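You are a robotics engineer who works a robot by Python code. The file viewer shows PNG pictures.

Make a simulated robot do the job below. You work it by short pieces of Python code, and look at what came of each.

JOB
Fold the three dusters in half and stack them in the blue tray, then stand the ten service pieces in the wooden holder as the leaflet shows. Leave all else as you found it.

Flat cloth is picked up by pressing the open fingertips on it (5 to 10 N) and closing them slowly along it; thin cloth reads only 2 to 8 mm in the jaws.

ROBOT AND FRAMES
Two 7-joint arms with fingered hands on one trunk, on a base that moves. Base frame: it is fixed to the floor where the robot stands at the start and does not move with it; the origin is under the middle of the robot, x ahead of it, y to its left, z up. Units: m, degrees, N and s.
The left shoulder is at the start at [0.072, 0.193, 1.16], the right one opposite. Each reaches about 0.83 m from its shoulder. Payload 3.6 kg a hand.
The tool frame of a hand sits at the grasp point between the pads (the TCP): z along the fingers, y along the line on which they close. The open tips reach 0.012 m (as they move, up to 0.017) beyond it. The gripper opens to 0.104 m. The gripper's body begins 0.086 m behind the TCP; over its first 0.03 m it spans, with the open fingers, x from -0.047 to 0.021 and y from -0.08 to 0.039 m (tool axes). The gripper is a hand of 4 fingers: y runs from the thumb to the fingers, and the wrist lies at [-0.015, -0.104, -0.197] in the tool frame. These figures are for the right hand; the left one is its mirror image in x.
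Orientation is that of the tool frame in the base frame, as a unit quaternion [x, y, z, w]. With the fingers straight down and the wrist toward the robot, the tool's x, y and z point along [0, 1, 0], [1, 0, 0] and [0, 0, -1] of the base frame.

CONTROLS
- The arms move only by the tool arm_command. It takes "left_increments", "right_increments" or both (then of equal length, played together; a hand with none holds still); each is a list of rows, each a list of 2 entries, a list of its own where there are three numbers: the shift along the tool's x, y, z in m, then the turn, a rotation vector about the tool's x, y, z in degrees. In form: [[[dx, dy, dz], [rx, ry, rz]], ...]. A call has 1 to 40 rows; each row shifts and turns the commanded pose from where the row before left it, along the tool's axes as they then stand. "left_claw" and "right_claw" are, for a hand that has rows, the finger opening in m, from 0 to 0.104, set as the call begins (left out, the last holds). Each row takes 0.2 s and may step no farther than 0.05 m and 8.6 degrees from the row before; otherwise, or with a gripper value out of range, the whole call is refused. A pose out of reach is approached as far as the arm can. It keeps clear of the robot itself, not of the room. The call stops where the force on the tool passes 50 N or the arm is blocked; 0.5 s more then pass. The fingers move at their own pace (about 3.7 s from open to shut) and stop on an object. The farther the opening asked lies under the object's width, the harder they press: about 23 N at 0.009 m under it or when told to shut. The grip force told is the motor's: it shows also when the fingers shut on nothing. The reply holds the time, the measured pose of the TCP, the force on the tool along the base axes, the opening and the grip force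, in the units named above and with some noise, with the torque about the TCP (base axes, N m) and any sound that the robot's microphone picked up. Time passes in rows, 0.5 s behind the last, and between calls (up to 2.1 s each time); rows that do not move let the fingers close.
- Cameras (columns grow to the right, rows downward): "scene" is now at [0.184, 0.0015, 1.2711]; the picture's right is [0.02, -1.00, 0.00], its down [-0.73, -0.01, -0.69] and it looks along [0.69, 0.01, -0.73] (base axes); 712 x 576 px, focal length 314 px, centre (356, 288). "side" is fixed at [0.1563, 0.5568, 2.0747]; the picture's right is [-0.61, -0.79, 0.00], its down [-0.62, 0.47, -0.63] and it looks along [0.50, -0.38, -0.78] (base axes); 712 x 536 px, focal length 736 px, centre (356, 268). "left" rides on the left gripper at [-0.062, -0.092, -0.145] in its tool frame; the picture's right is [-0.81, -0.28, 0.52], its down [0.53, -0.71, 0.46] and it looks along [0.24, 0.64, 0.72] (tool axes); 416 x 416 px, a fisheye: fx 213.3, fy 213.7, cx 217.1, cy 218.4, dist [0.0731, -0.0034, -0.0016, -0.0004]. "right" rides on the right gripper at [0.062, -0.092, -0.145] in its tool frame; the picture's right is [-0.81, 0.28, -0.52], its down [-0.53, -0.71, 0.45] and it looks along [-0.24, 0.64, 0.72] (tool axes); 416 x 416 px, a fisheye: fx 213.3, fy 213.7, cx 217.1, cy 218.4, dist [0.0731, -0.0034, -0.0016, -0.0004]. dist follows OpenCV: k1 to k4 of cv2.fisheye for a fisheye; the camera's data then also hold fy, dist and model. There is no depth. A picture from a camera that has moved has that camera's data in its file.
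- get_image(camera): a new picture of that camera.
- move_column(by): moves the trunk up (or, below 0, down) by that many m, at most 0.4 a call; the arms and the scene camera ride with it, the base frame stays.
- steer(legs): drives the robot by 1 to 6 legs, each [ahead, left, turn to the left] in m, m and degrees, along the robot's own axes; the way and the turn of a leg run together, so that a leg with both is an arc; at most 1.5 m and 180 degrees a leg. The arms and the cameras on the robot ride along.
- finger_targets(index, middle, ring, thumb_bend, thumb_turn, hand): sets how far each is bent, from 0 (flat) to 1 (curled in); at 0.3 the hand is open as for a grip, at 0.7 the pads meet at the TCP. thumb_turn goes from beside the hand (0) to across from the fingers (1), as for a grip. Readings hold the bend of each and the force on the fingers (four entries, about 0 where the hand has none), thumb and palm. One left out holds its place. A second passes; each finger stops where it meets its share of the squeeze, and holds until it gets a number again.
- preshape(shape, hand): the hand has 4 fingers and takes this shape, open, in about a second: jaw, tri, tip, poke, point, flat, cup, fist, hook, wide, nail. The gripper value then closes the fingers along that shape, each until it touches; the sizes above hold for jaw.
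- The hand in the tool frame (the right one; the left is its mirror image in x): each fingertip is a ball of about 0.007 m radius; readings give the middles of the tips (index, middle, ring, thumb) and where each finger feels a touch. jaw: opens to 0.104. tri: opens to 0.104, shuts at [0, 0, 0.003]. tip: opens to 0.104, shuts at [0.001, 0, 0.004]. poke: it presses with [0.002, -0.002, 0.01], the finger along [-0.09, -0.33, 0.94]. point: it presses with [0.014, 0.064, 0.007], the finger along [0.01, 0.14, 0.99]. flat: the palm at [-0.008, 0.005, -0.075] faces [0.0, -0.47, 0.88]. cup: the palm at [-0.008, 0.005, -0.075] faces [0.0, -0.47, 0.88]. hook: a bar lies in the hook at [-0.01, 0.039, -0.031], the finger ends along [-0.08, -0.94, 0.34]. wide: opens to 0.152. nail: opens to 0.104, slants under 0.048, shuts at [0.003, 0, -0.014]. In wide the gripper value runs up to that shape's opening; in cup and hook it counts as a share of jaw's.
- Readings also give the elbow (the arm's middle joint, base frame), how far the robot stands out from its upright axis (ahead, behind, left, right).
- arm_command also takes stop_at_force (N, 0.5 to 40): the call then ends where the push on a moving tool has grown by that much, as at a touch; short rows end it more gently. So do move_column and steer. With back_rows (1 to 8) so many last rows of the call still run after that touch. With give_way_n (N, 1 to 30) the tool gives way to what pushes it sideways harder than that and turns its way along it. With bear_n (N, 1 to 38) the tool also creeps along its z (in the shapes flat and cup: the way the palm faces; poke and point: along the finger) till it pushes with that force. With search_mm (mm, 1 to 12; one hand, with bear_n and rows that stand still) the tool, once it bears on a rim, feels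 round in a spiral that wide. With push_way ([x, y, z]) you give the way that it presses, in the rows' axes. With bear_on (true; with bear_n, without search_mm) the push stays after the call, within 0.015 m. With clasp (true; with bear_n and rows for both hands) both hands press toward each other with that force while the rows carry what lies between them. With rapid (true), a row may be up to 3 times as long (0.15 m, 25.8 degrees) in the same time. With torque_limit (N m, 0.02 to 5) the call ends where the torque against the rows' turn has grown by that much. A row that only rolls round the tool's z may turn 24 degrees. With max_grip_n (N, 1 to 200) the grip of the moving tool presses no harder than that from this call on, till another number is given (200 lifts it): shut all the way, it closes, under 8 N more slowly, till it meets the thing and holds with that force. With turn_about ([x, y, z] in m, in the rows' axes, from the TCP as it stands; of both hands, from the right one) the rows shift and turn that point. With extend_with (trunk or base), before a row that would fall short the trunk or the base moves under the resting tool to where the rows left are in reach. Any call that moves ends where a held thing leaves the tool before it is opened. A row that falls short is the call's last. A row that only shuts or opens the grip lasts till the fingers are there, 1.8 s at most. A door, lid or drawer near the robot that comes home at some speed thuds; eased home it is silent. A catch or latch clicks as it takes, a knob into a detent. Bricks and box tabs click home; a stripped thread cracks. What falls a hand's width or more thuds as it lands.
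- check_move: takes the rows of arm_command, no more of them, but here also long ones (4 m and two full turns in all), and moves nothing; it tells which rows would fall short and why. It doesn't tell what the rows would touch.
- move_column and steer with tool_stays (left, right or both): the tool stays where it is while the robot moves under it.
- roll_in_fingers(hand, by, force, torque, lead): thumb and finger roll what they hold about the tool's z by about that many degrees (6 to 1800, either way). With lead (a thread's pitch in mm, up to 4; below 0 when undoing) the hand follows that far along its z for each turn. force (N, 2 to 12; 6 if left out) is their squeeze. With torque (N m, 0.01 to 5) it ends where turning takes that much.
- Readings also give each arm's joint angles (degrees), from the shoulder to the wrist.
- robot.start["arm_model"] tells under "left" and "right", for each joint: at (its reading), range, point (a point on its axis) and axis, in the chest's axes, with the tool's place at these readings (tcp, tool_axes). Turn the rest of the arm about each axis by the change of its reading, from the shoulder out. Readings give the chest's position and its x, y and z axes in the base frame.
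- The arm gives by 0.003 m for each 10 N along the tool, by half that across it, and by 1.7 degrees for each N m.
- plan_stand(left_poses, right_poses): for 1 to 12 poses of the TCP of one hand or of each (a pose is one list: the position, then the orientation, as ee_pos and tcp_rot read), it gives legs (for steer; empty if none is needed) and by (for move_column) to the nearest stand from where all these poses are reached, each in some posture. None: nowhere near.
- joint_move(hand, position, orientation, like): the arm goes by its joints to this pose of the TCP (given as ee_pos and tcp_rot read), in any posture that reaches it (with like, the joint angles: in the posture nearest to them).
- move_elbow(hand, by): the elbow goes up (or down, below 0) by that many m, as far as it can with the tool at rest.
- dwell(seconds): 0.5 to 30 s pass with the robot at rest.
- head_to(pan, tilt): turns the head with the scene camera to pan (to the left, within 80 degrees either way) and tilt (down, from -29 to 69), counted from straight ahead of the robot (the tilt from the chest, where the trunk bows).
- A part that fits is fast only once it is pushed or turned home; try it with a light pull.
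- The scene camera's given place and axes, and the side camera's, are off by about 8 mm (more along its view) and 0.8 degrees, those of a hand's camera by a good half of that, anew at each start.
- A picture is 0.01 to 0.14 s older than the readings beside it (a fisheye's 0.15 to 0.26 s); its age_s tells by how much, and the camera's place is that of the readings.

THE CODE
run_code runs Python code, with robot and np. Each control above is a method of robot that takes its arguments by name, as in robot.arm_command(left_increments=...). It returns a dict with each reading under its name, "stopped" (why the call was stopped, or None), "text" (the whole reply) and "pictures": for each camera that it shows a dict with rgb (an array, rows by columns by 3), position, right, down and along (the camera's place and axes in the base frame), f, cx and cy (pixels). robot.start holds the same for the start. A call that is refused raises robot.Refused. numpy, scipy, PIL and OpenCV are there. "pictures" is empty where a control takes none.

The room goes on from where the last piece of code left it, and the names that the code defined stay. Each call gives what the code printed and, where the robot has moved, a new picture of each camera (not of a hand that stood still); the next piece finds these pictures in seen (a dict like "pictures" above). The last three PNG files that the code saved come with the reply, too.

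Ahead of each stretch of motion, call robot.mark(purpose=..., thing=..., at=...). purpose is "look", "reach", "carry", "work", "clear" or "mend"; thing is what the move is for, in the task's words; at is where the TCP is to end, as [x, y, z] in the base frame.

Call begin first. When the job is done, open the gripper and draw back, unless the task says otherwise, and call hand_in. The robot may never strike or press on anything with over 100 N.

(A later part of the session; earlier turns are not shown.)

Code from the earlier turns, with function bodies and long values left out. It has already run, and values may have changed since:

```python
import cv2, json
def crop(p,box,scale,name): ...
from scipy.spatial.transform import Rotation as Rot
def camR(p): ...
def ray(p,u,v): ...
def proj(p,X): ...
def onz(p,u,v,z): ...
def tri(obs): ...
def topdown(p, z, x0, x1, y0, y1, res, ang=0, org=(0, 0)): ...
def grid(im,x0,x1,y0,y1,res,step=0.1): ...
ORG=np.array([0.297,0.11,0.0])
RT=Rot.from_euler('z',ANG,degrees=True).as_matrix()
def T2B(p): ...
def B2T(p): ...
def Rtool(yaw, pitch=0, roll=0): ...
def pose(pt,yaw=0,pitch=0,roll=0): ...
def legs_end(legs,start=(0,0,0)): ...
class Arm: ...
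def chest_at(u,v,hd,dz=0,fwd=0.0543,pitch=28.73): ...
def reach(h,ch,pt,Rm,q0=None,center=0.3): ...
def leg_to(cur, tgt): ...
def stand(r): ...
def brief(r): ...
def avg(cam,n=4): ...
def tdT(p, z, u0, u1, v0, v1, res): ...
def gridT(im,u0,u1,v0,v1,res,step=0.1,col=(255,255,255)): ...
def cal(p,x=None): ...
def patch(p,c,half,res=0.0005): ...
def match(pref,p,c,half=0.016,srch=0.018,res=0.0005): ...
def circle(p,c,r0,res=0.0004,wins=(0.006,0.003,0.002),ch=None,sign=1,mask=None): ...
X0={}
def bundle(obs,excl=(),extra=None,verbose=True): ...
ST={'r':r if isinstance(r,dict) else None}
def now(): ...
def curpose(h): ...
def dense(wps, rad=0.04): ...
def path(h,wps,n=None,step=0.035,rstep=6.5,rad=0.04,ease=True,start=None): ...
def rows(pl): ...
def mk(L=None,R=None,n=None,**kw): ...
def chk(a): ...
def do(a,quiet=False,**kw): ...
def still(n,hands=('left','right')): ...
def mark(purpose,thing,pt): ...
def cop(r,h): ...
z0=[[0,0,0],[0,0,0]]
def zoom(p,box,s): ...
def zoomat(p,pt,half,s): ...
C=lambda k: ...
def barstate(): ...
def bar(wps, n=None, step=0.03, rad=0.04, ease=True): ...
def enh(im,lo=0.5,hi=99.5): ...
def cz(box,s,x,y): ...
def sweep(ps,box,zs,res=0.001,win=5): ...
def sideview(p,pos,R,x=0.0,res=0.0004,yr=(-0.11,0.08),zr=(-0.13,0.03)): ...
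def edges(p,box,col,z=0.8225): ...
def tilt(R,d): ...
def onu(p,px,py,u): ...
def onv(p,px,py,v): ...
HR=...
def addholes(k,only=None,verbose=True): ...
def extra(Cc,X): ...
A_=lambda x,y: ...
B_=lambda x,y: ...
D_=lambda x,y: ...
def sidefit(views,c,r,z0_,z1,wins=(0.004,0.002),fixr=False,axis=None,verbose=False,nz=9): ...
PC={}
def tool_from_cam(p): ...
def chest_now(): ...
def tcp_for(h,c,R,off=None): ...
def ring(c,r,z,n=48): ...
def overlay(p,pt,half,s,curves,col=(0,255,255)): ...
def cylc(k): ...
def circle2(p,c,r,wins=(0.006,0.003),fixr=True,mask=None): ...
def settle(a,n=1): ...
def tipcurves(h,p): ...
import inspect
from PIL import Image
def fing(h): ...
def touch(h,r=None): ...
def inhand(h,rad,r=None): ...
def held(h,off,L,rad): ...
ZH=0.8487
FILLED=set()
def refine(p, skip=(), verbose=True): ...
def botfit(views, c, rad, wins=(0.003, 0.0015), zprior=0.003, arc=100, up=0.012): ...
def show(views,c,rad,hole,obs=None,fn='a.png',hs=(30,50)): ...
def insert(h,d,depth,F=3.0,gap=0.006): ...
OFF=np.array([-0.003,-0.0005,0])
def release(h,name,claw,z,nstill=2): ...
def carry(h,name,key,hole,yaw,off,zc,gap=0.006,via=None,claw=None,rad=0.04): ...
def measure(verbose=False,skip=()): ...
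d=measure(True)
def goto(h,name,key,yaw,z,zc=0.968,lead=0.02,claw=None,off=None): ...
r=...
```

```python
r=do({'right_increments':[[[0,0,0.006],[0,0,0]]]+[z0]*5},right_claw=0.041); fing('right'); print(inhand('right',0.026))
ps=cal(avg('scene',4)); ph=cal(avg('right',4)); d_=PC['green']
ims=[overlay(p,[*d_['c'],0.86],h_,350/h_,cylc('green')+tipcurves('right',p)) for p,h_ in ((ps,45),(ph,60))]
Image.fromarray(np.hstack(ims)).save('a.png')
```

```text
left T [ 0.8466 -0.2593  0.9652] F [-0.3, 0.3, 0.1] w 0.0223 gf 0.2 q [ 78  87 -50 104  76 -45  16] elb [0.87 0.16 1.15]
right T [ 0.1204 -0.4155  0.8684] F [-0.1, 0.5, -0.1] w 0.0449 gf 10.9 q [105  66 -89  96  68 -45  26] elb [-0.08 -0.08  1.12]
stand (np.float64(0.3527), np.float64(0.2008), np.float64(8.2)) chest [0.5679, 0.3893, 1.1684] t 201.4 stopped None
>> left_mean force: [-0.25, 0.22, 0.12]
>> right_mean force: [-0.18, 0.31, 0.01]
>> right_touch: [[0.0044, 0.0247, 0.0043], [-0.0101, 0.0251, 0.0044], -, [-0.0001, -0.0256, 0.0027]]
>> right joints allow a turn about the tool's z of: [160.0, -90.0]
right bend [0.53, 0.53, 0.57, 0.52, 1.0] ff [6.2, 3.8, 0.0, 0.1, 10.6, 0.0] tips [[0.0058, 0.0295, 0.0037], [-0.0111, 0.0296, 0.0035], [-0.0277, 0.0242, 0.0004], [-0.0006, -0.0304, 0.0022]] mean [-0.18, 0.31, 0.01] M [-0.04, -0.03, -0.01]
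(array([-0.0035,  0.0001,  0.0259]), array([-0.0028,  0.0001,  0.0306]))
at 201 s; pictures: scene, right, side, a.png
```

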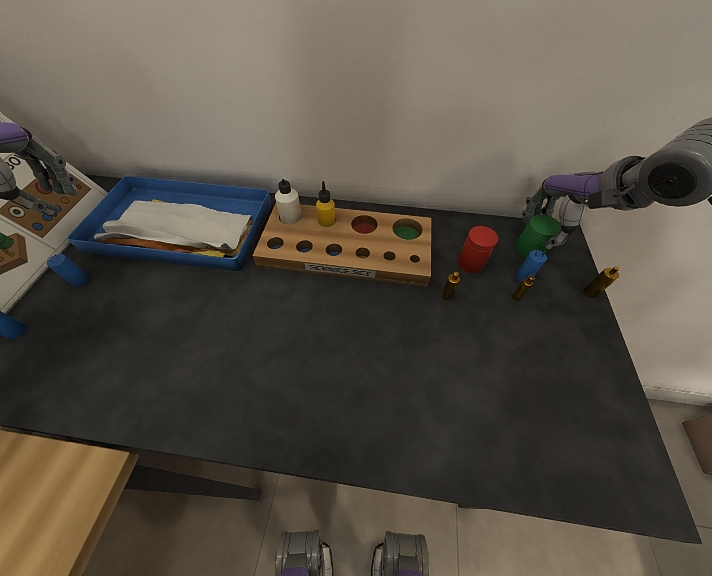

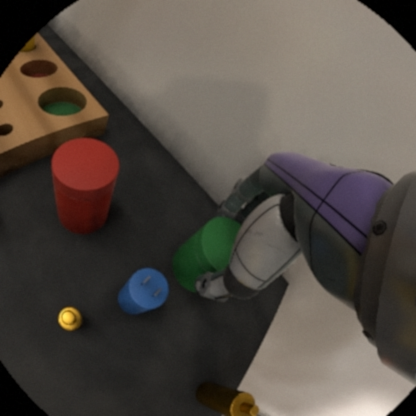

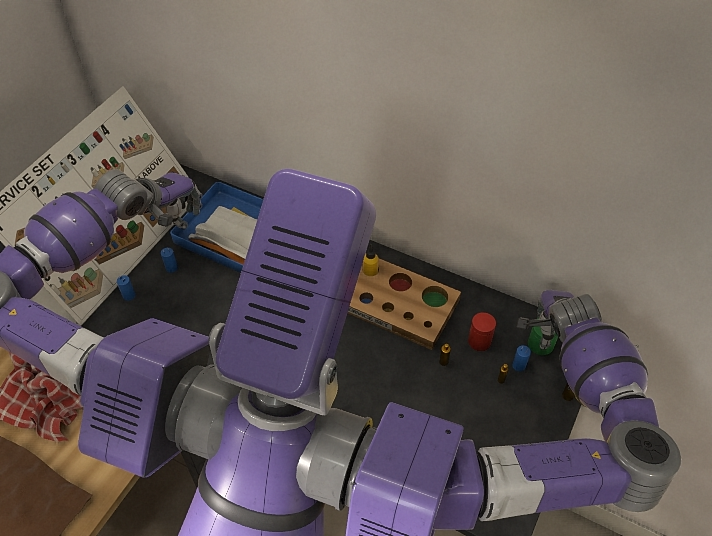

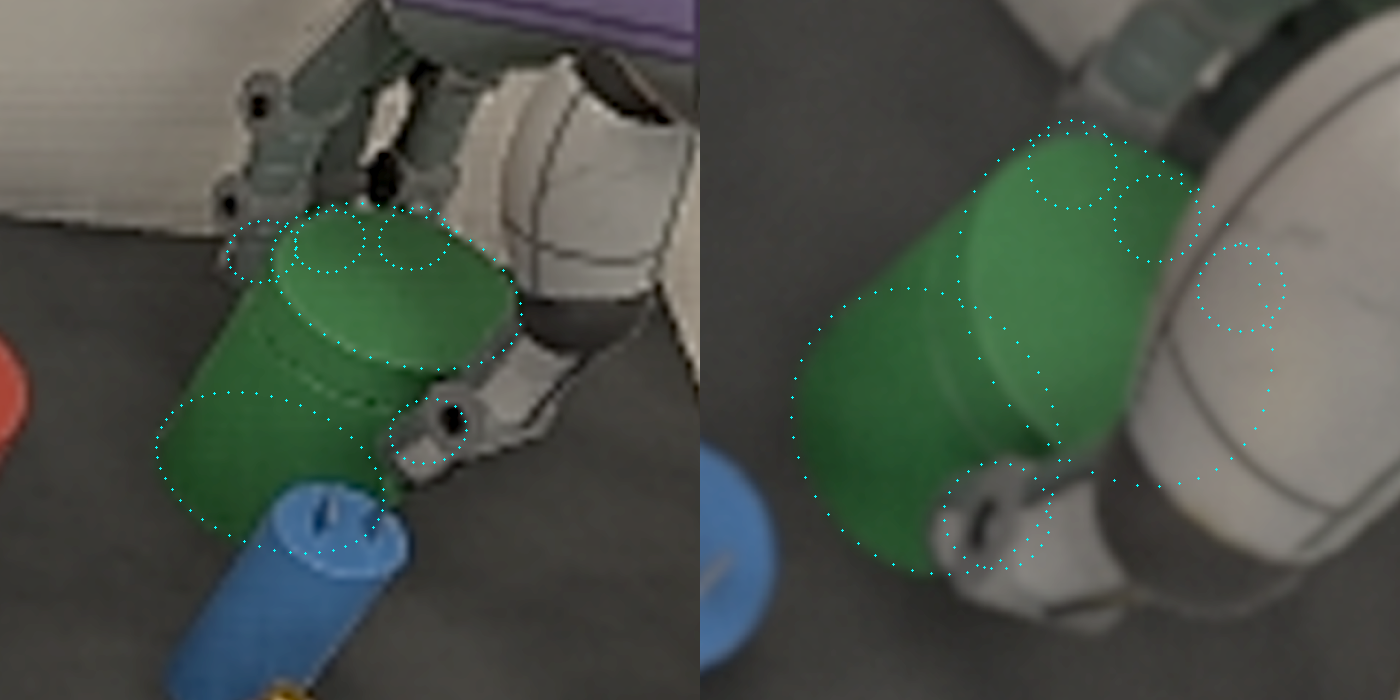

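```python
def carry(h,name,key,hole,yaw,off,zc,gap=0.006,via=None,claw=None,rad=0.04):
    p0,R_=curpose(h); Rp=Rtool(yaw); L=p0[2]-0.820
    t=tcp_for(h,X0[hole],Rp,np.array([*off,0])); 
    wps=[([p0[0],p0[1],zc],R_)]+([([*via,zc],Rot.from_matrix([R_,Rp]).mean().as_matrix())] if via is not None else [])+[([t[0],t[1],zc],Rp),([*t,ZH+gap+L],Rp)]
    a=mk(**{h[0].upper():wps},step=0.036,rad=rad); k=h+'_increments'
    if claw is not None: a[k]=[z0]+a[k]
    settle(a,3); c=chk(a); assert 'every row is in reach' in c['text'],c['text']
    mark('carry',name,[*t,0.827+L]); r=do(a,**({h+'_claw':claw} if claw is not None else {})); fing(h)
    ST['held']=dict(h=h,key=key,hole=hole,off=off,L=L); return r
r=carry('right','green jar','green','hG',20,(-0.0025,-0.001),0.96)
d=measure(True)
```

```text
check: every row is in reach
right fingertips at the last pose, as now bent (base frame): [[0.802, -0.133, 0.898], [0.791, -0.145, 0.898], [0.774, -0.152, 0.902], [0.757, -0.094, 0.899]]
left T [ 0.8466 -0.2594  0.9651] F [-0.2, 0.0, -0.1] w 0.0223 gf 0.0 q [ 78  87 -50 104  76 -45  16] elb [0.87 0.16 1.15]
right T [ 0.3508 -0.3987  0.9018] F [-0.4, 0.3, -1.5] w 0.0444 gf 8.9 q [109  38 -88 100  51 -65  57] elb [ 0.04 -0.18  1.12]
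stand (np.float64(0.3527), np.float64(0.2008), np.float64(8.2)) chest [0.5679, 0.3892, 1.1687] t 204.5 stopped None
>> left_mean force: [-0.23, -0.01, -0.07]
>> right_mean force: [-0.46, 0.26, -1.62]
>> right_touch: [[0.0037, 0.0245, 0.0036], [-0.0091, 0.0257, 0.0044], -, [0.0003, -0.0262, 0.003]]
>> right joints allow a turn about the tool's z of: [130.0, -110.0]
right bend [0.53, 0.52, 0.57, 0.55, 1.0] ff [4.9, 3.7, 0.1, 0.1, 8.4, 0.0] tips [[0.0058, 0.0295, 0.0037], [-0.0111, 0.0296, 0.0035], [-0.0277, 0.0242, 0.0004], [0.0, -0.0307, 0.0028]] mean [-0.46, 0.26, -1.62] M [-0.04, -0.07, 0.01]
   scene hR [-0.  -0.1] 0.1 0.21 True
   scene hB1 [-0.  -0.1] -0.0 0.2 True
   scene hB2 [-0.1 -0.1] -0.0 0.16 True
   scene hB3 [-0.1  0.1] -0.0 0.19 True
   scene hL [-0. -0.] 0.0 0.19 True
   scene hM [-0.  -0.1] 0.0 0.2 True
   scene hS [-0. -0.] 0.2 0.2 True
  corr [-0.0001 -0.     -0.0001 -0.0001  0.     -0.0002] rms px 0.024742458184297995
   right hR [-1.  -2.1] -0.1 0.15 True
   right hB2 [-0.6 -2.7] -0.1 0.05 True
   right hB3 [-0.6 -2.3] -0.0 0.04 True
   right hL [-0.9 -2. ] 0.1 0.01 True
   right hM [-0.8 -1.7] 0.2 0.03 True
   right hS [-0.6 -1.4] 0.2 0.01 True
  corr [-0.0013 -0.0002 -0.0012  0.0004 -0.0023 -0.0059] rms px 0.06650240220651009
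pred [ 0.3479 -0.3988  0.8534] fit [ 0.3491 -0.3953  0.8564] res 0.19 vs hole mm [1.3 4.3 7.7]
Traceback (most recent call last):
  File "code108", line 11, in <module>
    d=measure(True)
  File "code102", line 16, in measure
    show([qs,qh],cb,rad,H['hole'],obs,hs=(max(16,rad*1700),max(28,rad*2800))); ST['m']=(qs,qh,cb,d); return d
    ~~~~^^^^^^^^^^^^^^^^^^^^^^^^^^^^^^^^^^^^^^^^^^^^^^^^^^^^^^^^^^^^^^^^^^^^^
  File "code96", line 59, in show
    Image.fromarray(np.hstack(ims)).save(fn)
                    ~~~~~~~~~^^^^^
ValueError: all the input array dimensions except for the concatenation axis must match exactly, but along dimension 0, the array at index 0 has size 700 and the array at index 1 has size 699
at 205 s; pictures: scene, right, side
```

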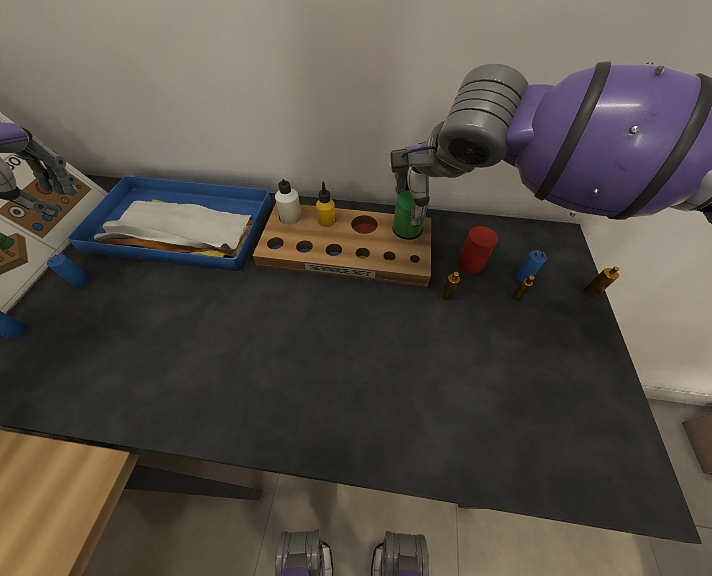

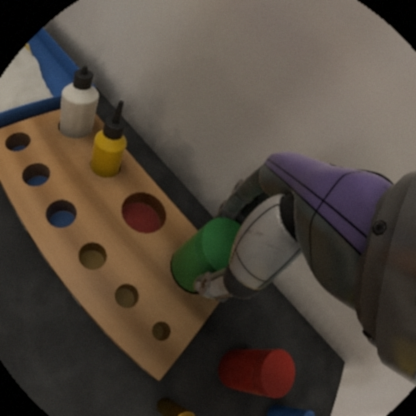

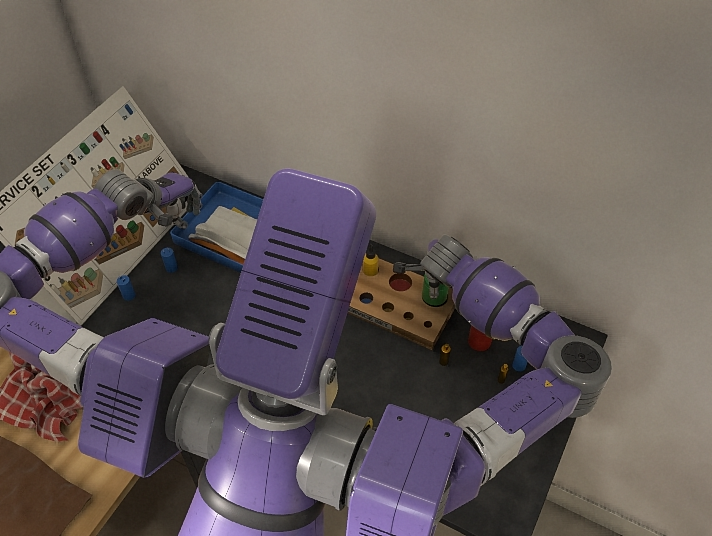

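```python
def show(views,c,rad,hole,obs=None,fn='a.png',hs=(30,50)):
    ims=[]
    for i,(p,h_) in enumerate(zip(views,hs)):
        pt=[*c[:2],c[2]+0.008]
        im=overlay(p,pt,h_,350.2/h_,[ring(c,rad,c[2])]+([ring(X0[hole],HR[hole],ZH)] if hole else []))
        if obs:
            u,v=proj(p,T2B(pt))
            for (x,y),w in zip((obs[i][1]-[u-h_,v-h_])*350.2/h_,obs[i][3]):
                if w>0: cv2.circle(im,(int(x),int(y)),2,(255,0,255),-1)
        ims.append(im[:700,:700])
    Image.fromarray(np.hstack(ims)).save(fn)
d=measure(False)
qs,qh,cb,d=ST['m']
ims=[overlay(p,[*cb[:2],0.868],h_,350.2/h_,[])[:700,:700] for p,h_ in ((qs,28),(qh,55))]
Image.fromarray(np.hstack(ims)).save('b.png')
```

```text
pred [ 0.3479 -0.3988  0.8534] fit [ 0.3491 -0.3953  0.8562] res 0.2 vs hole mm [1.3 4.2 7.5]
at 205 s; pictures: a.png, b.png
```

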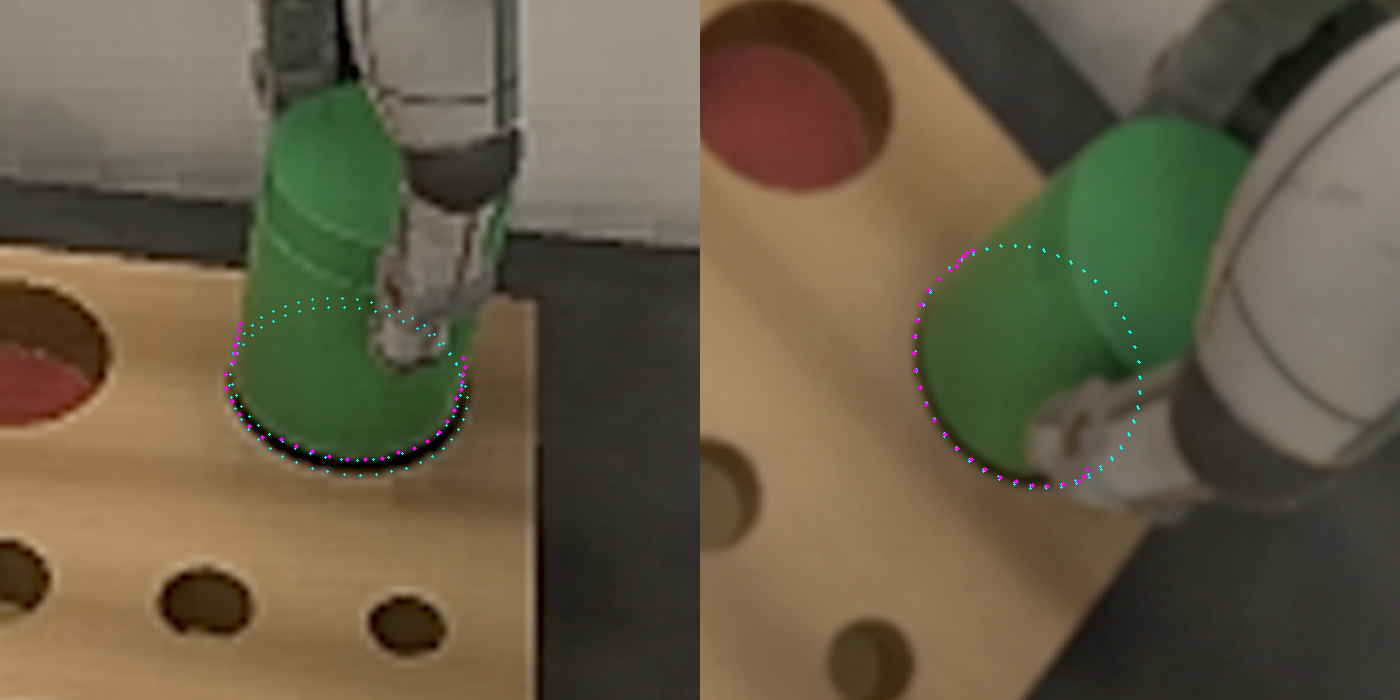

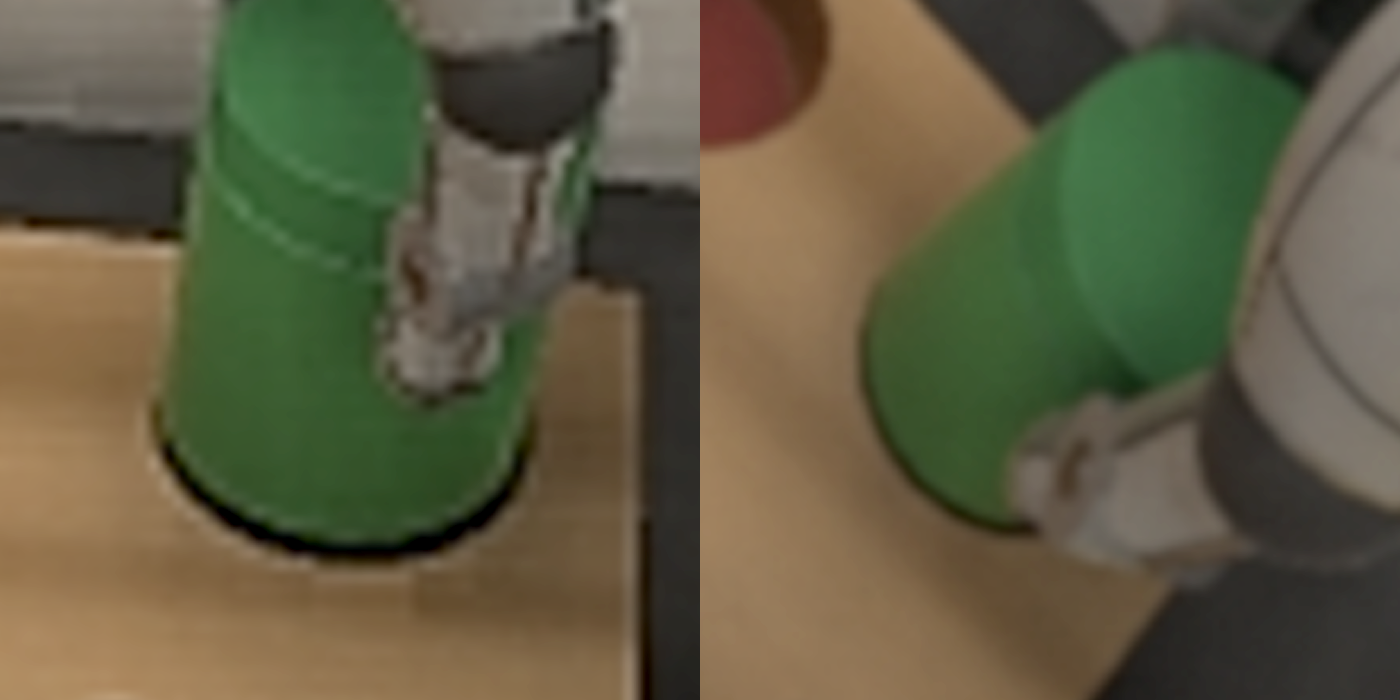

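```python
def chroma(p,key):
    I=p['rgb'].astype(np.float32); 
    # wood colour near the holder
    pts=np.array([[0.39,-0.355,ZH],[0.445,-0.358,ZH],[0.495,-0.358,ZH],[0.545,-0.356,ZH],[0.35,-0.352,ZH]])
    uv=proj(p,ORG+pts@RT.T).round().astype(int); uv=uv[(uv>0).all(1)&(uv[:,0]<I.shape[1])&(uv[:,1]<I.shape[0])]
    w=np.median(I[uv[:,1],uv[:,0]],0); w=w/w[0]
    if key=='green': ch=I[...,1]-w[1]*I[...,0]
    elif key=='red': ch=w[1]*I[...,0]-I[...,1]
    elif key.startswith('blue'): ch=I[...,2]-w[2]*I[...,0]
    else: return p
    q=dict(p); q['edge']=np.repeat((ch/8)[...,None],3,2).astype(np.float32); return q
src=inspect.getsource(botfit).replace("f=np.sqrt(p['rgb'].astype(np.float32)+2)","f=p['edge'] if 'edge' in p else np.sqrt(p['rgb'].astype(np.float32)+2)")
exec(src)
c=held('right',ST['held']['off'],ST['held']['L'],0.026)
for vs in ([chroma(qs,'green'),chroma(qh,'green')],[qs,chroma(qh,'green')]):
    cb,e,obs=botfit(vs,c,0.026); print(cb,e,((cb-[*X0['hG'][:2],ZH])*1000).round(1))
    cb,e,obs=botfit(vs,c,0.026,zprior=0.0007); print(cb,e,((cb-[*X0['hG'][:2],ZH])*1000).round(1))
show([qs,qh],cb,0.026,'hG',obs,hs=(28,50))
```

```text
[ 0.3488 -0.3987  0.8533] 0.10216580500462734 [1.  0.9 4.6]
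[ 0.3488 -0.3986  0.8533] 0.10077974461151323 [1.  0.9 4.6]
[ 0.3488 -0.3988  0.853 ] 0.14718066437543106 [1.  0.8 4.3]
[ 0.3488 -0.3987  0.8533] 0.14907541477067002 [1.  0.9 4.6]
at 205 s; pictures: a.png
```

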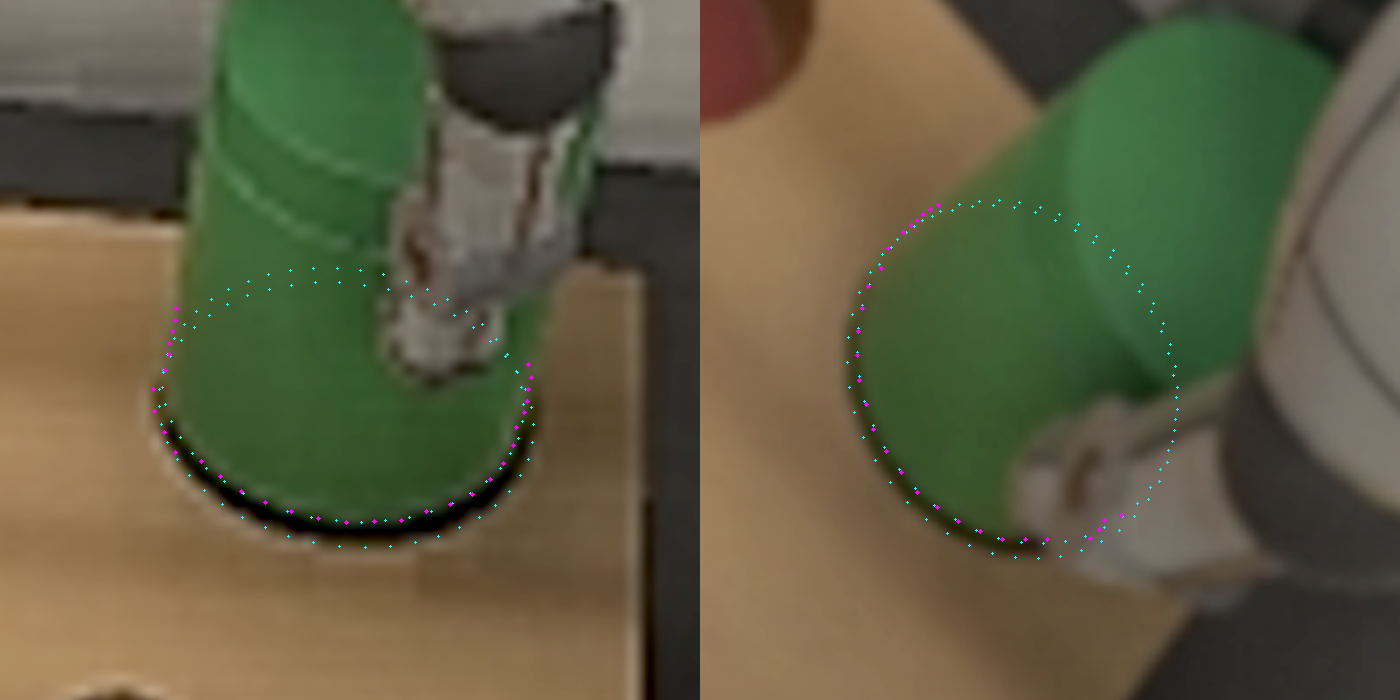

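```python
def measure(verbose=False,skip=(),zprior=0.001):
    H=ST['held']; h=H['h']; rad=PC[H['key']]['r']
    ps=cal(avg('scene',6)); ph=cal(avg(h,6)); c=held(h,H['off'],H['L'],rad)
    qs=refine(ps,skip=(H['hole'],)+tuple(skip),verbose=verbose); qh=refine(ph,skip=(H['hole'],)+tuple(skip),verbose=verbose)
    cb,e,obs=botfit([chroma(qs,H['key']),chroma(qh,H['key'])],c,rad,zprior=zprior); d=cb-np.array([*X0[H['hole']][:2],ZH])
    print('pred',c.round(4),'fit',cb.round(4),'res',round(e,2),'vs hole mm',(d*1000).round(1))
    ST['m']=(qs,qh,cb,d); show([qs,qh],cb,rad,H['hole'],obs,hs=(max(14,int(rad*1200)),max(24,int(rad*2100)))); return d
r=insert('right',(-0.001,-0.0009),0.0046+0.026)
```

```text
left T [ 0.8466 -0.2593  0.9651] F [-0.3, 0.1, 0.0] w 0.0223 gf 0.1 q [ 78  87 -50 104  76 -45  16] elb [0.87 0.16 1.15]
right T [ 0.3506 -0.3994  0.8758] F [-0.3, 0.4, -1.1] w 0.0449 gf 9.4 q [107  38 -90  98  49 -62  58] elb [ 0.04 -0.18  1.1 ]
stand (np.float64(0.3527), np.float64(0.2008), np.float64(8.2)) chest [0.5679, 0.3893, 1.1683] t 206.7 stopped stopped in row 7 (right hand): the force on the tool changed by as much as was asked; the commanded pose now lies on the row's line, as far along as the tool got
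>> right_touch: [[0.0049, 0.0249, 0.0037], [-0.0092, 0.0257, 0.0036], -, [0.0, -0.025, 0.003]]
>> right joints allow a turn about the tool's z of: [130.0, -110.0]
>> stopped in row 7 (right hand): the force on the tool changed by as much as was asked; the commanded pose now lies on the row's line, as far along as the tool got
right bend [0.53, 0.53, 0.57, 0.53, 1.0] ff [4.7, 3.5, 0.0, 0.0, 8.0, 0.0] tips [[0.0058, 0.0295, 0.0037], [-0.0111, 0.0296, 0.0035], [-0.0277, 0.0242, 0.0004], [0.0, -0.0307, 0.0028]] mean None M [-0.06, -0.06, 0.0]
went down 0.026
at 207 s; pictures: scene, right, side
```

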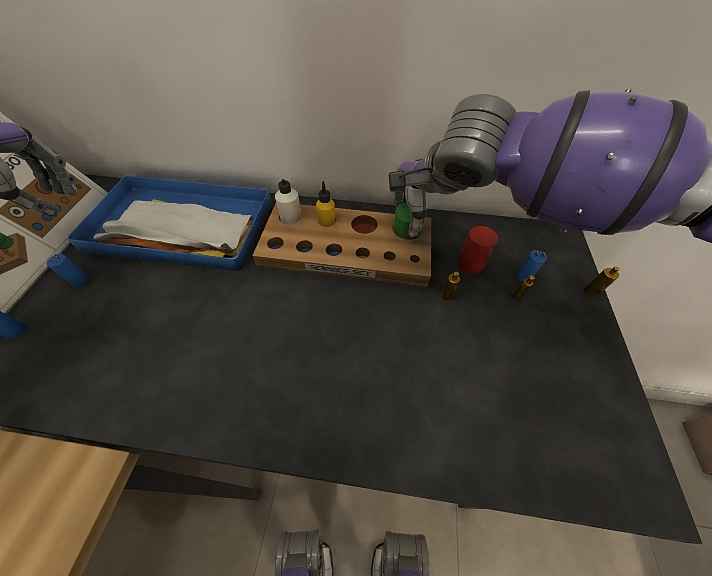

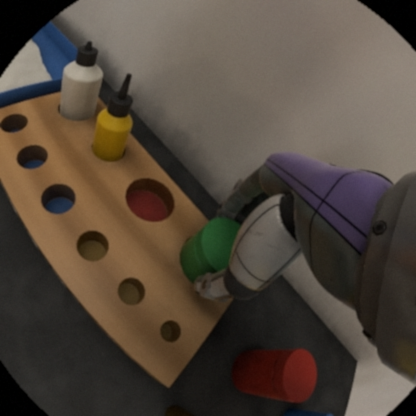

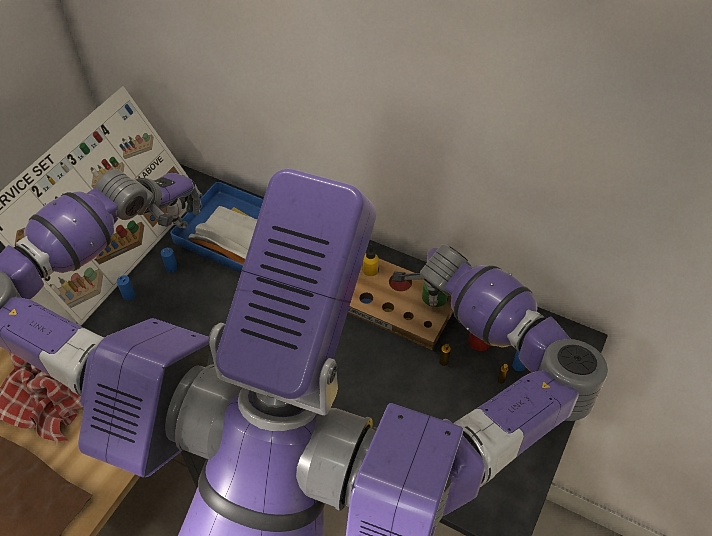

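```python
FILLED.add('hG'); PC['red']['c']=np.array([0.2279,-0.3613])
r=release('right','green jar',0.060,0.915,2); print(r['stopped'],curpose('right')[0],r['right_grip_width'])
if r['stopped'] is None: r=goto('right','red jar','red',15,0.8765,zc=0.938,lead=0.012)
```

```text
None [ 0.3501 -0.3993  0.915 ] 0.0583
check: every row is in reach
right fingertips at the last pose, as now bent (base frame): [[0.681, -0.154, 0.872], [0.667, -0.165, 0.872], [0.654, -0.176, 0.876], [0.629, -0.1, 0.873]]
left T [ 0.8466 -0.2593  0.9652] F [0.1, 0.1, -0.1] w 0.0223 gf 0.1 q [ 78  87 -50 104  76 -45  16] elb [0.87 0.16 1.15]
right T [ 0.2306 -0.3611  0.8755] F [-0.3, 0.1, -0.1] w 0.0585 gf 0.0 q [105  59 -89 113  49 -60  58] elb [-0.05 -0.11  1.12]
stand (np.float64(0.3527), np.float64(0.2008), np.float64(8.2)) chest [0.5679, 0.3892, 1.1679] t 210.9 stopped None
>> left_mean force: [-0.03, 0.15, -0.16]
>> right_mean force: [-0.34, 0.21, -0.58]
>> right joints allow a turn about the tool's z of: [130.0, -190.0]
ff [0.0, 0.0, 0.0, 0.1, 0.0, 0.1]
at 211 s; pictures: scene, right, side, a.png
```

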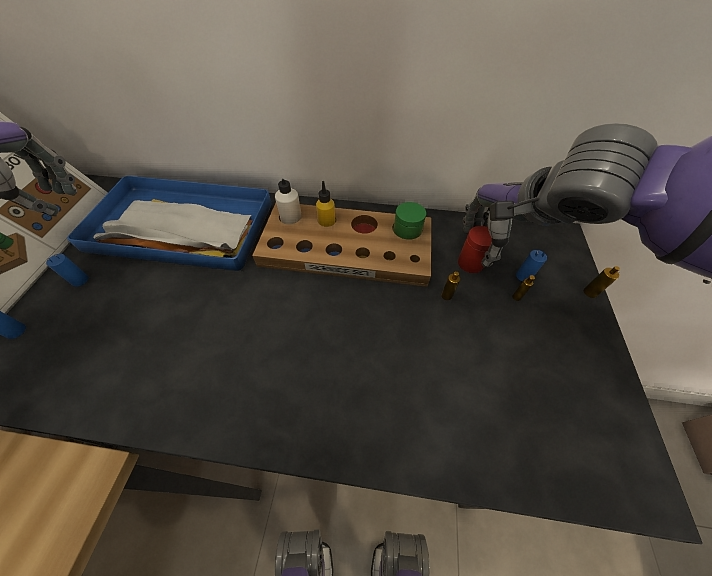

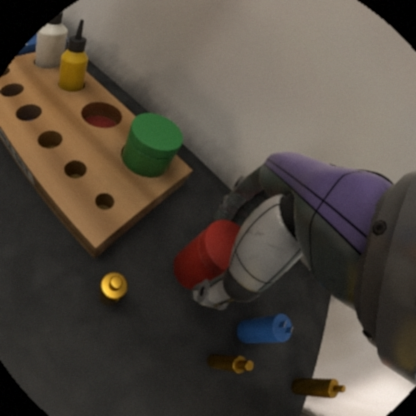

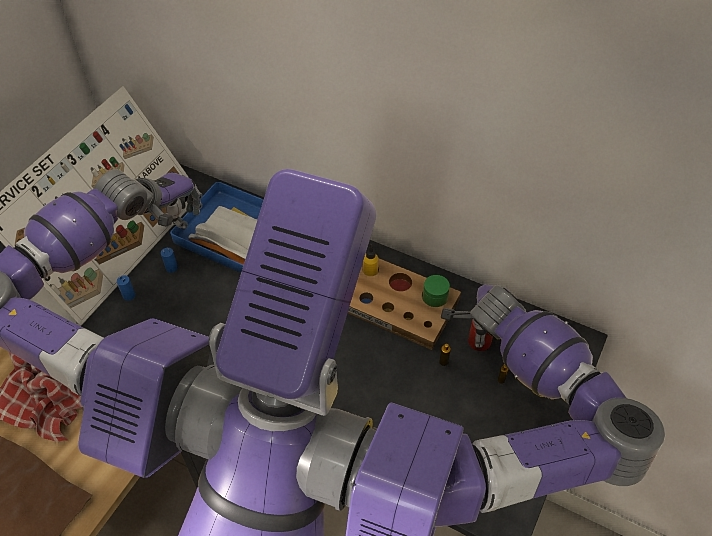

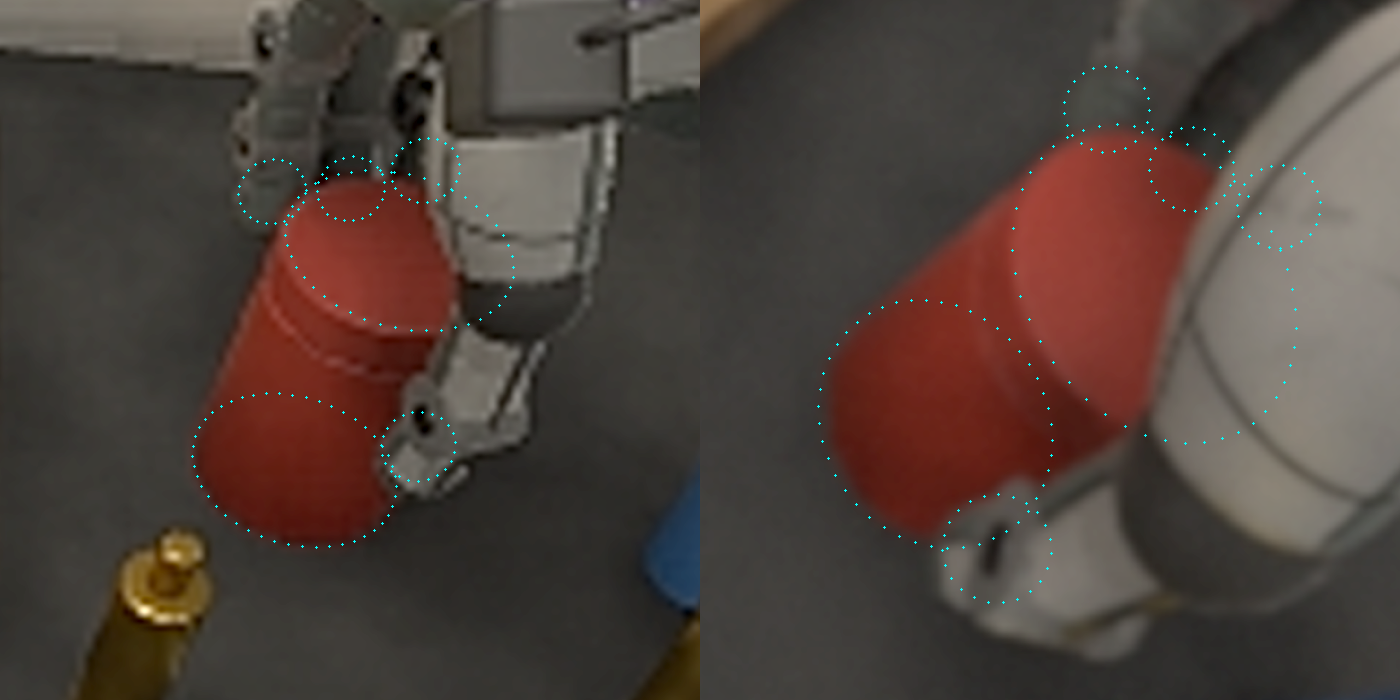

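```python
def grip(h,claw,rad,n=5,**kw):
    r=do(still(n,(h,)),quiet=True,**{h+'_claw':claw},**kw); fing(h); print('w',r[h+'_grip_width'],'F',r[h+'_wrist_force'],r['stopped'],touch(h))
    ff=r[h+'_finger forces']; ok=ff[0]>0.8 and ff[1]>0.8 and ff[4]>3.5
    if ok: print(inhand(h,rad))
    return ok
if grip('right',0.035,0.023):
    r=carry('right','red jar','red','hR',15,(-0.002,-0.0015),0.968)
    d=measure(True)
```

```text
right bend [0.54, 0.54, 0.58, 0.56, 1.0] ff [6.1, 3.4, 0.0, 0.0, 9.9, 0.0] tips [[0.0063, 0.0279, 0.0044], [-0.0116, 0.0287, 0.0044], [-0.0281, 0.0215, -0.0003], [0.0004, -0.0257, 0.0023]] mean [-0.36, 0.45, -0.23] M [-0.06, -0.06, 0.0]
w 0.0391 F [-0.4, 0.6, -0.2] None [[0.0038, 0.0225, 0.0044], [-0.0099, 0.0232, 0.0044], None, [-0.0013, -0.021, 0.0027]]
(array([-0.0041,  0.0014,  0.0226]), array([-0.0038,  0.0019,  0.0279]))
check: every row is in reach
right fingertips at the last pose, as now bent (base frame): [[0.872, -0.103, 0.907], [0.86, -0.115, 0.907], [0.842, -0.12, 0.911], [0.834, -0.065, 0.908]]
left T [ 0.8466 -0.2594  0.9652] F [-0.2, 0.1, -0.2] w 0.0223 gf 0.0 q [ 78  87 -50 104  76 -45  16] elb [0.87 0.16 1.15]
right T [ 0.4293 -0.3997  0.9108] F [-0.3, 0.2, -1.1] w 0.0393 gf 10.9 q [111  24 -88  91  49 -71  66] elb [ 0.12 -0.2   1.12]
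stand (np.float64(0.3527), np.float64(0.2008), np.float64(8.2)) chest [0.5679, 0.3892, 1.1686] t 215.7 stopped None
>> left_mean force: [-0.24, 0.13, -0.08]
>> right_mean force: [-0.24, 0.32, -1.29]
>> right_touch: [[0.0051, 0.0227, 0.0038], [-0.0102, 0.0237, 0.0048], -, [-0.001, -0.0207, 0.0035]]
>> right joints allow a turn about the tool's z of: [100.0, -100.0]
right bend [0.54, 0.53, 0.58, 0.56, 1.0] ff [5.4, 3.1, 0.0, 0.0, 9.2, 0.1] tips [[0.0063, 0.0279, 0.0044], [-0.0116, 0.0287, 0.0044], [-0.0281, 0.0215, -0.0003], [0.0004, -0.0257, 0.0023]] mean [-0.24, 0.32, -1.29] M [-0.03, -0.04, 0.01]
   scene hB1 [-0.1 -0.2] -0.0 0.17 True
   scene hB2 [-0.1 -0.1] 0.0 0.18 True
   scene hB3 [-0.  0.] -0.0 0.18 True
   scene hL [-0.  -0.1] -0.0 0.19 True
   scene hM [-0.1 -0.1] 0.0 0.18 True
   scene hS [-0.  -0.2] 0.1 0.18 True
  corr [ 0.      0.0001 -0.0002 -0.0001 -0.0001 -0.    ] rms px 0.029011399526543274
   right hB1 [-0.6 -2.2] -0.1 0.02 True
   right hB2 [-0.7 -1.8] -0.0 0.02 True
   right hB3 [-0.6 -1.5] -0.0 0.03 True
   right hL [-0.5 -1.3] 0.0 0.03 True
   right hM [-0.4 -1.1] 0.0 0.02 True
   right hS [-0.4 -0.8] -0.1 0.03 True
  corr [-0.0009  0.0001 -0.0012  0.0012 -0.0025 -0.0048] rms px 0.043506662716353166
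pred [ 0.4271 -0.3989  0.8547] fit [ 0.4278 -0.3997  0.8549] res 0.22 vs hole mm [ 0.9 -1.5  6.2]
at 216 s; pictures: scene, right, side, a.png
```

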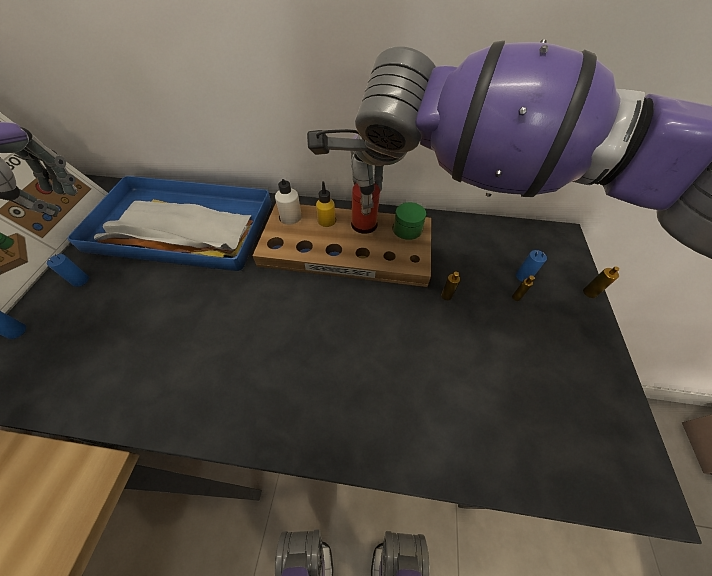

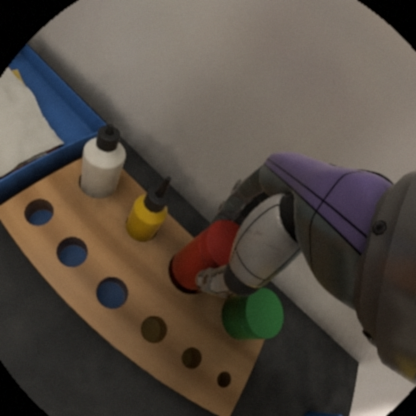

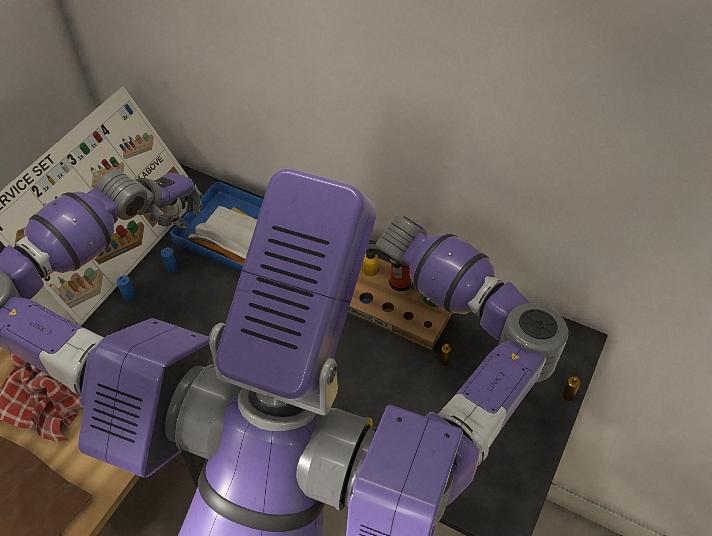

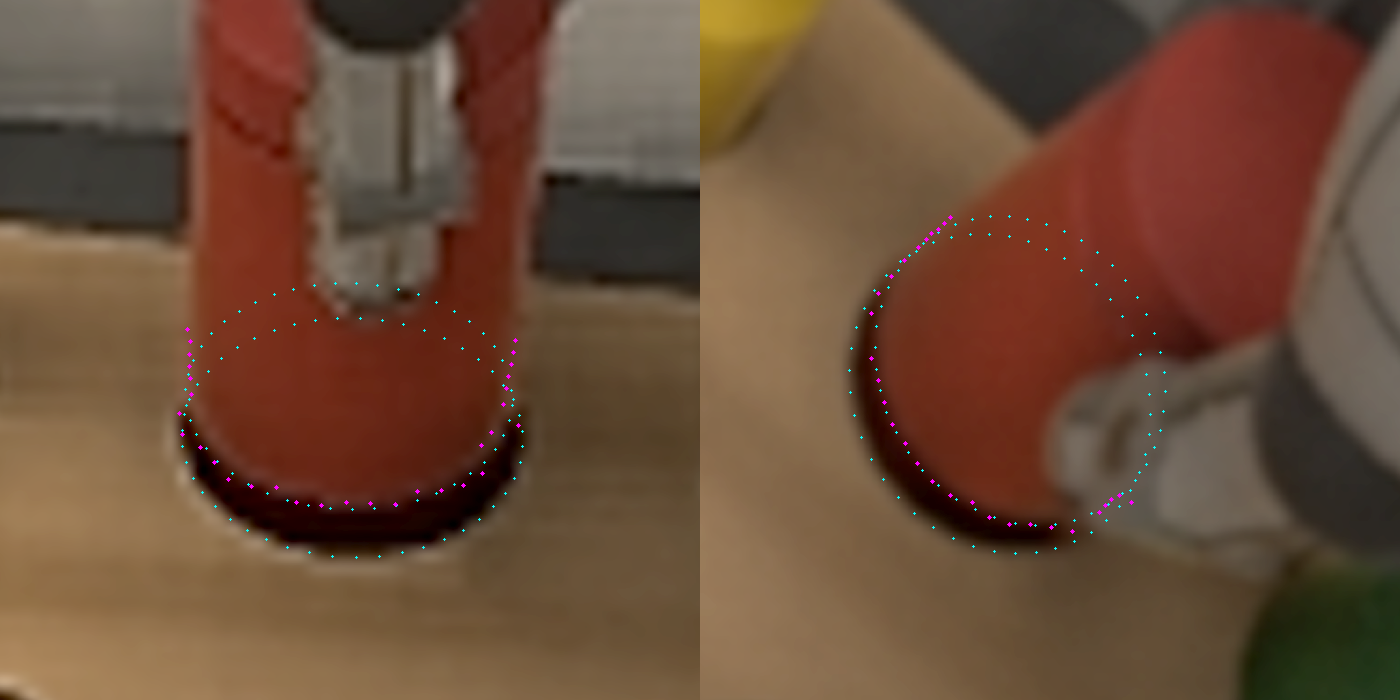

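```python
qs,qh,cb,d=ST['m']; c=held('right',ST['held']['off'],ST['held']['L'],0.023)
cb2,e,obs=botfit([qs,qh],cb,0.023,wins=(0.0015,0.001),zprior=0.001); d2=cb2-[*X0['hR'][:2],ZH]; print((d2*1000).round(1),e)
if np.linalg.norm(d2[:2]-d[:2])<0.0012:
    dm=(d+d2)/2; r=insert('right',-dm[:2],dm[2]+0.026)
```

```text
[ 0.8 -1.8  6.3] 0.10858755119299054
left T [ 0.8466 -0.2593  0.9651] F [-0.1, 0.3, -0.1] w 0.0223 gf 0.0 q [ 78  87 -50 104  76 -45  16] elb [0.87 0.16 1.15]
right T [ 0.4288 -0.3983  0.8837] F [-0.3, -0.2, -0.6] w 0.0398 gf 9.3 q [109  24 -90  90  47 -69  68] elb [ 0.12 -0.2   1.11]
stand (np.float64(0.3527), np.float64(0.2008), np.float64(8.2)) chest [0.5679, 0.3892, 1.1676] t 218.0 stopped stopped in row 8 (right hand): the force on the tool changed by as much as was asked; the commanded pose now lies on the row's line, as far along as the tool got
>> right_touch: [[0.0038, 0.0236, 0.0042], [-0.009, 0.0228, 0.0031], -, [-0.0016, -0.0211, 0.0026]]
>> right joints allow a turn about the tool's z of: [100.0, -100.0]
>> stopped in row 8 (right hand): the force on the tool changed by as much as was asked; the commanded pose now lies on the row's line, as far along as the tool got
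right bend [0.54, 0.54, 0.58, 0.56, 1.0] ff [6.1, 3.5, 0.0, 0.0, 8.9, 0.1] tips [[0.0053, 0.0277, 0.0043], [-0.0108, 0.0273, 0.0034], [-0.0281, 0.0215, -0.0003], [0.0004, -0.027, 0.0021]] mean None M [0.0, -0.07, 0.02]
went down 0.0271
at 218 s; pictures: scene, right, side
```

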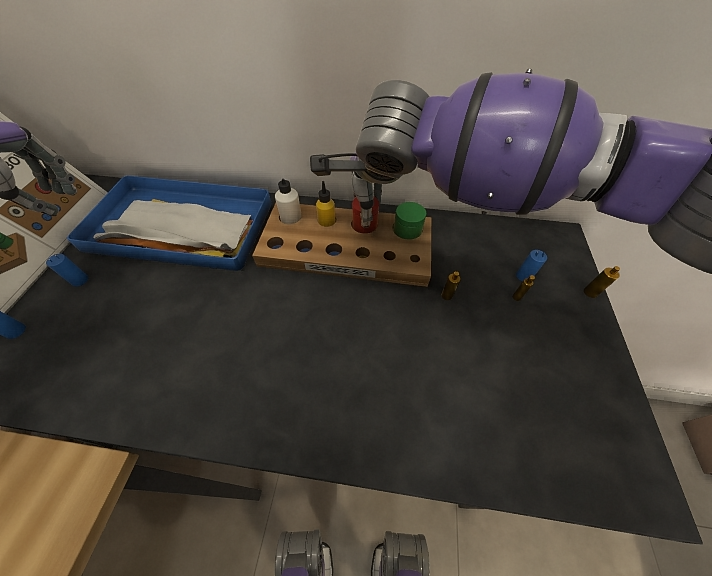

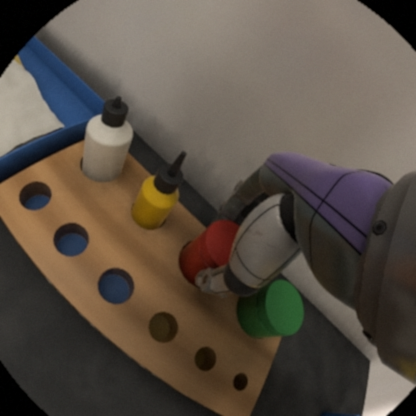

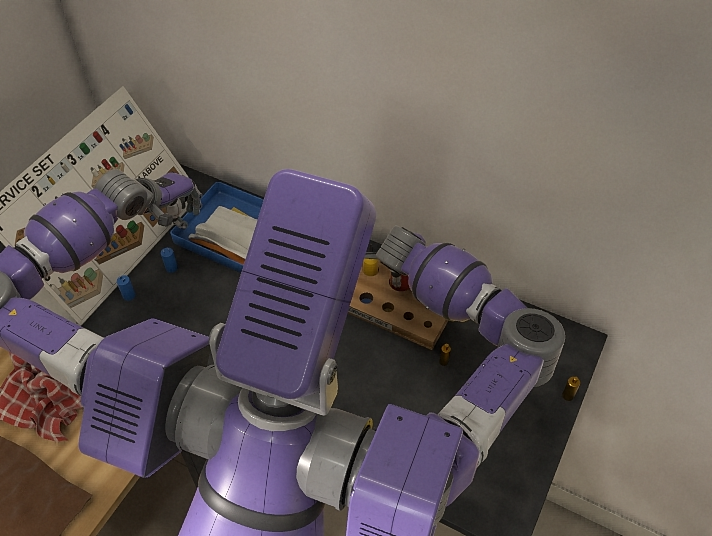

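```python
FILLED.add('hR')
ps=cal(avg('scene',8)); pside=cal(avg('side',8))
pos,R_=curpose('left')
def toolplane(p,h,x,ys=(-0.08,0.08),zs=(-0.11,0.03),res=0.0002):
    pos,R_=curpose(h); Y,Z=np.meshgrid(np.arange(*ys,res),np.arange(*zs,res))
    W=T2B(pos)+np.stack([np.full_like(Y,x),Y,Z],-1)@R_.T; uv=proj(p,W).astype(np.float32)
    im=cv2.remap(p['rgb'],uv[...,0],uv[...,1],cv2.INTER_CUBIC); im=np.clip(255*(im/255.0)**0.7*1.1,0,255).astype(np.uint8)
    for y in np.arange(-0.08,0.081,0.01):
        X=int((y-ys[0])/res); cv2.line(im,(X,0),(X,im.shape[0]),(0,255,255) if abs(y)<1e-6 else (0,140,140),1); cv2.putText(im,str(int(round(y*1000))),(X+2,12),0,0.4,(255,255,0),1)
    for z in np.arange(-0.11,0.031,0.01):
        X=int((z-zs[0])/res); cv2.line(im,(0,X),(im.shape[1],X),(0,255,255) if abs(z)<1e-6 else (0,140,140),1); cv2.putText(im,str(int(round(z*1000))),(2,X-2),0,0.4,(255,255,0),1)
    return im
print((R_.T@(ps['position']-T2B(pos))).round(2),(R_.T@(pside['position']-T2B(pos))).round(2),now()['left_fingertips'])
Image.fromarray(np.hstack([toolplane(ps,'left',-0.012),toolplane(pside,'left',-0.012)])).save('a.png')
```

```text
[-0.45 -0.27 -0.33] [-0.75 -0.59 -1.21] [[-0.0067, 0.018, 0.0038], [0.0102, 0.0197, 0.0041], [0.0278, 0.0183, 0.0004], [-0.0002, -0.0189, 0.0032]]
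at 218 s; pictures: a.png
```

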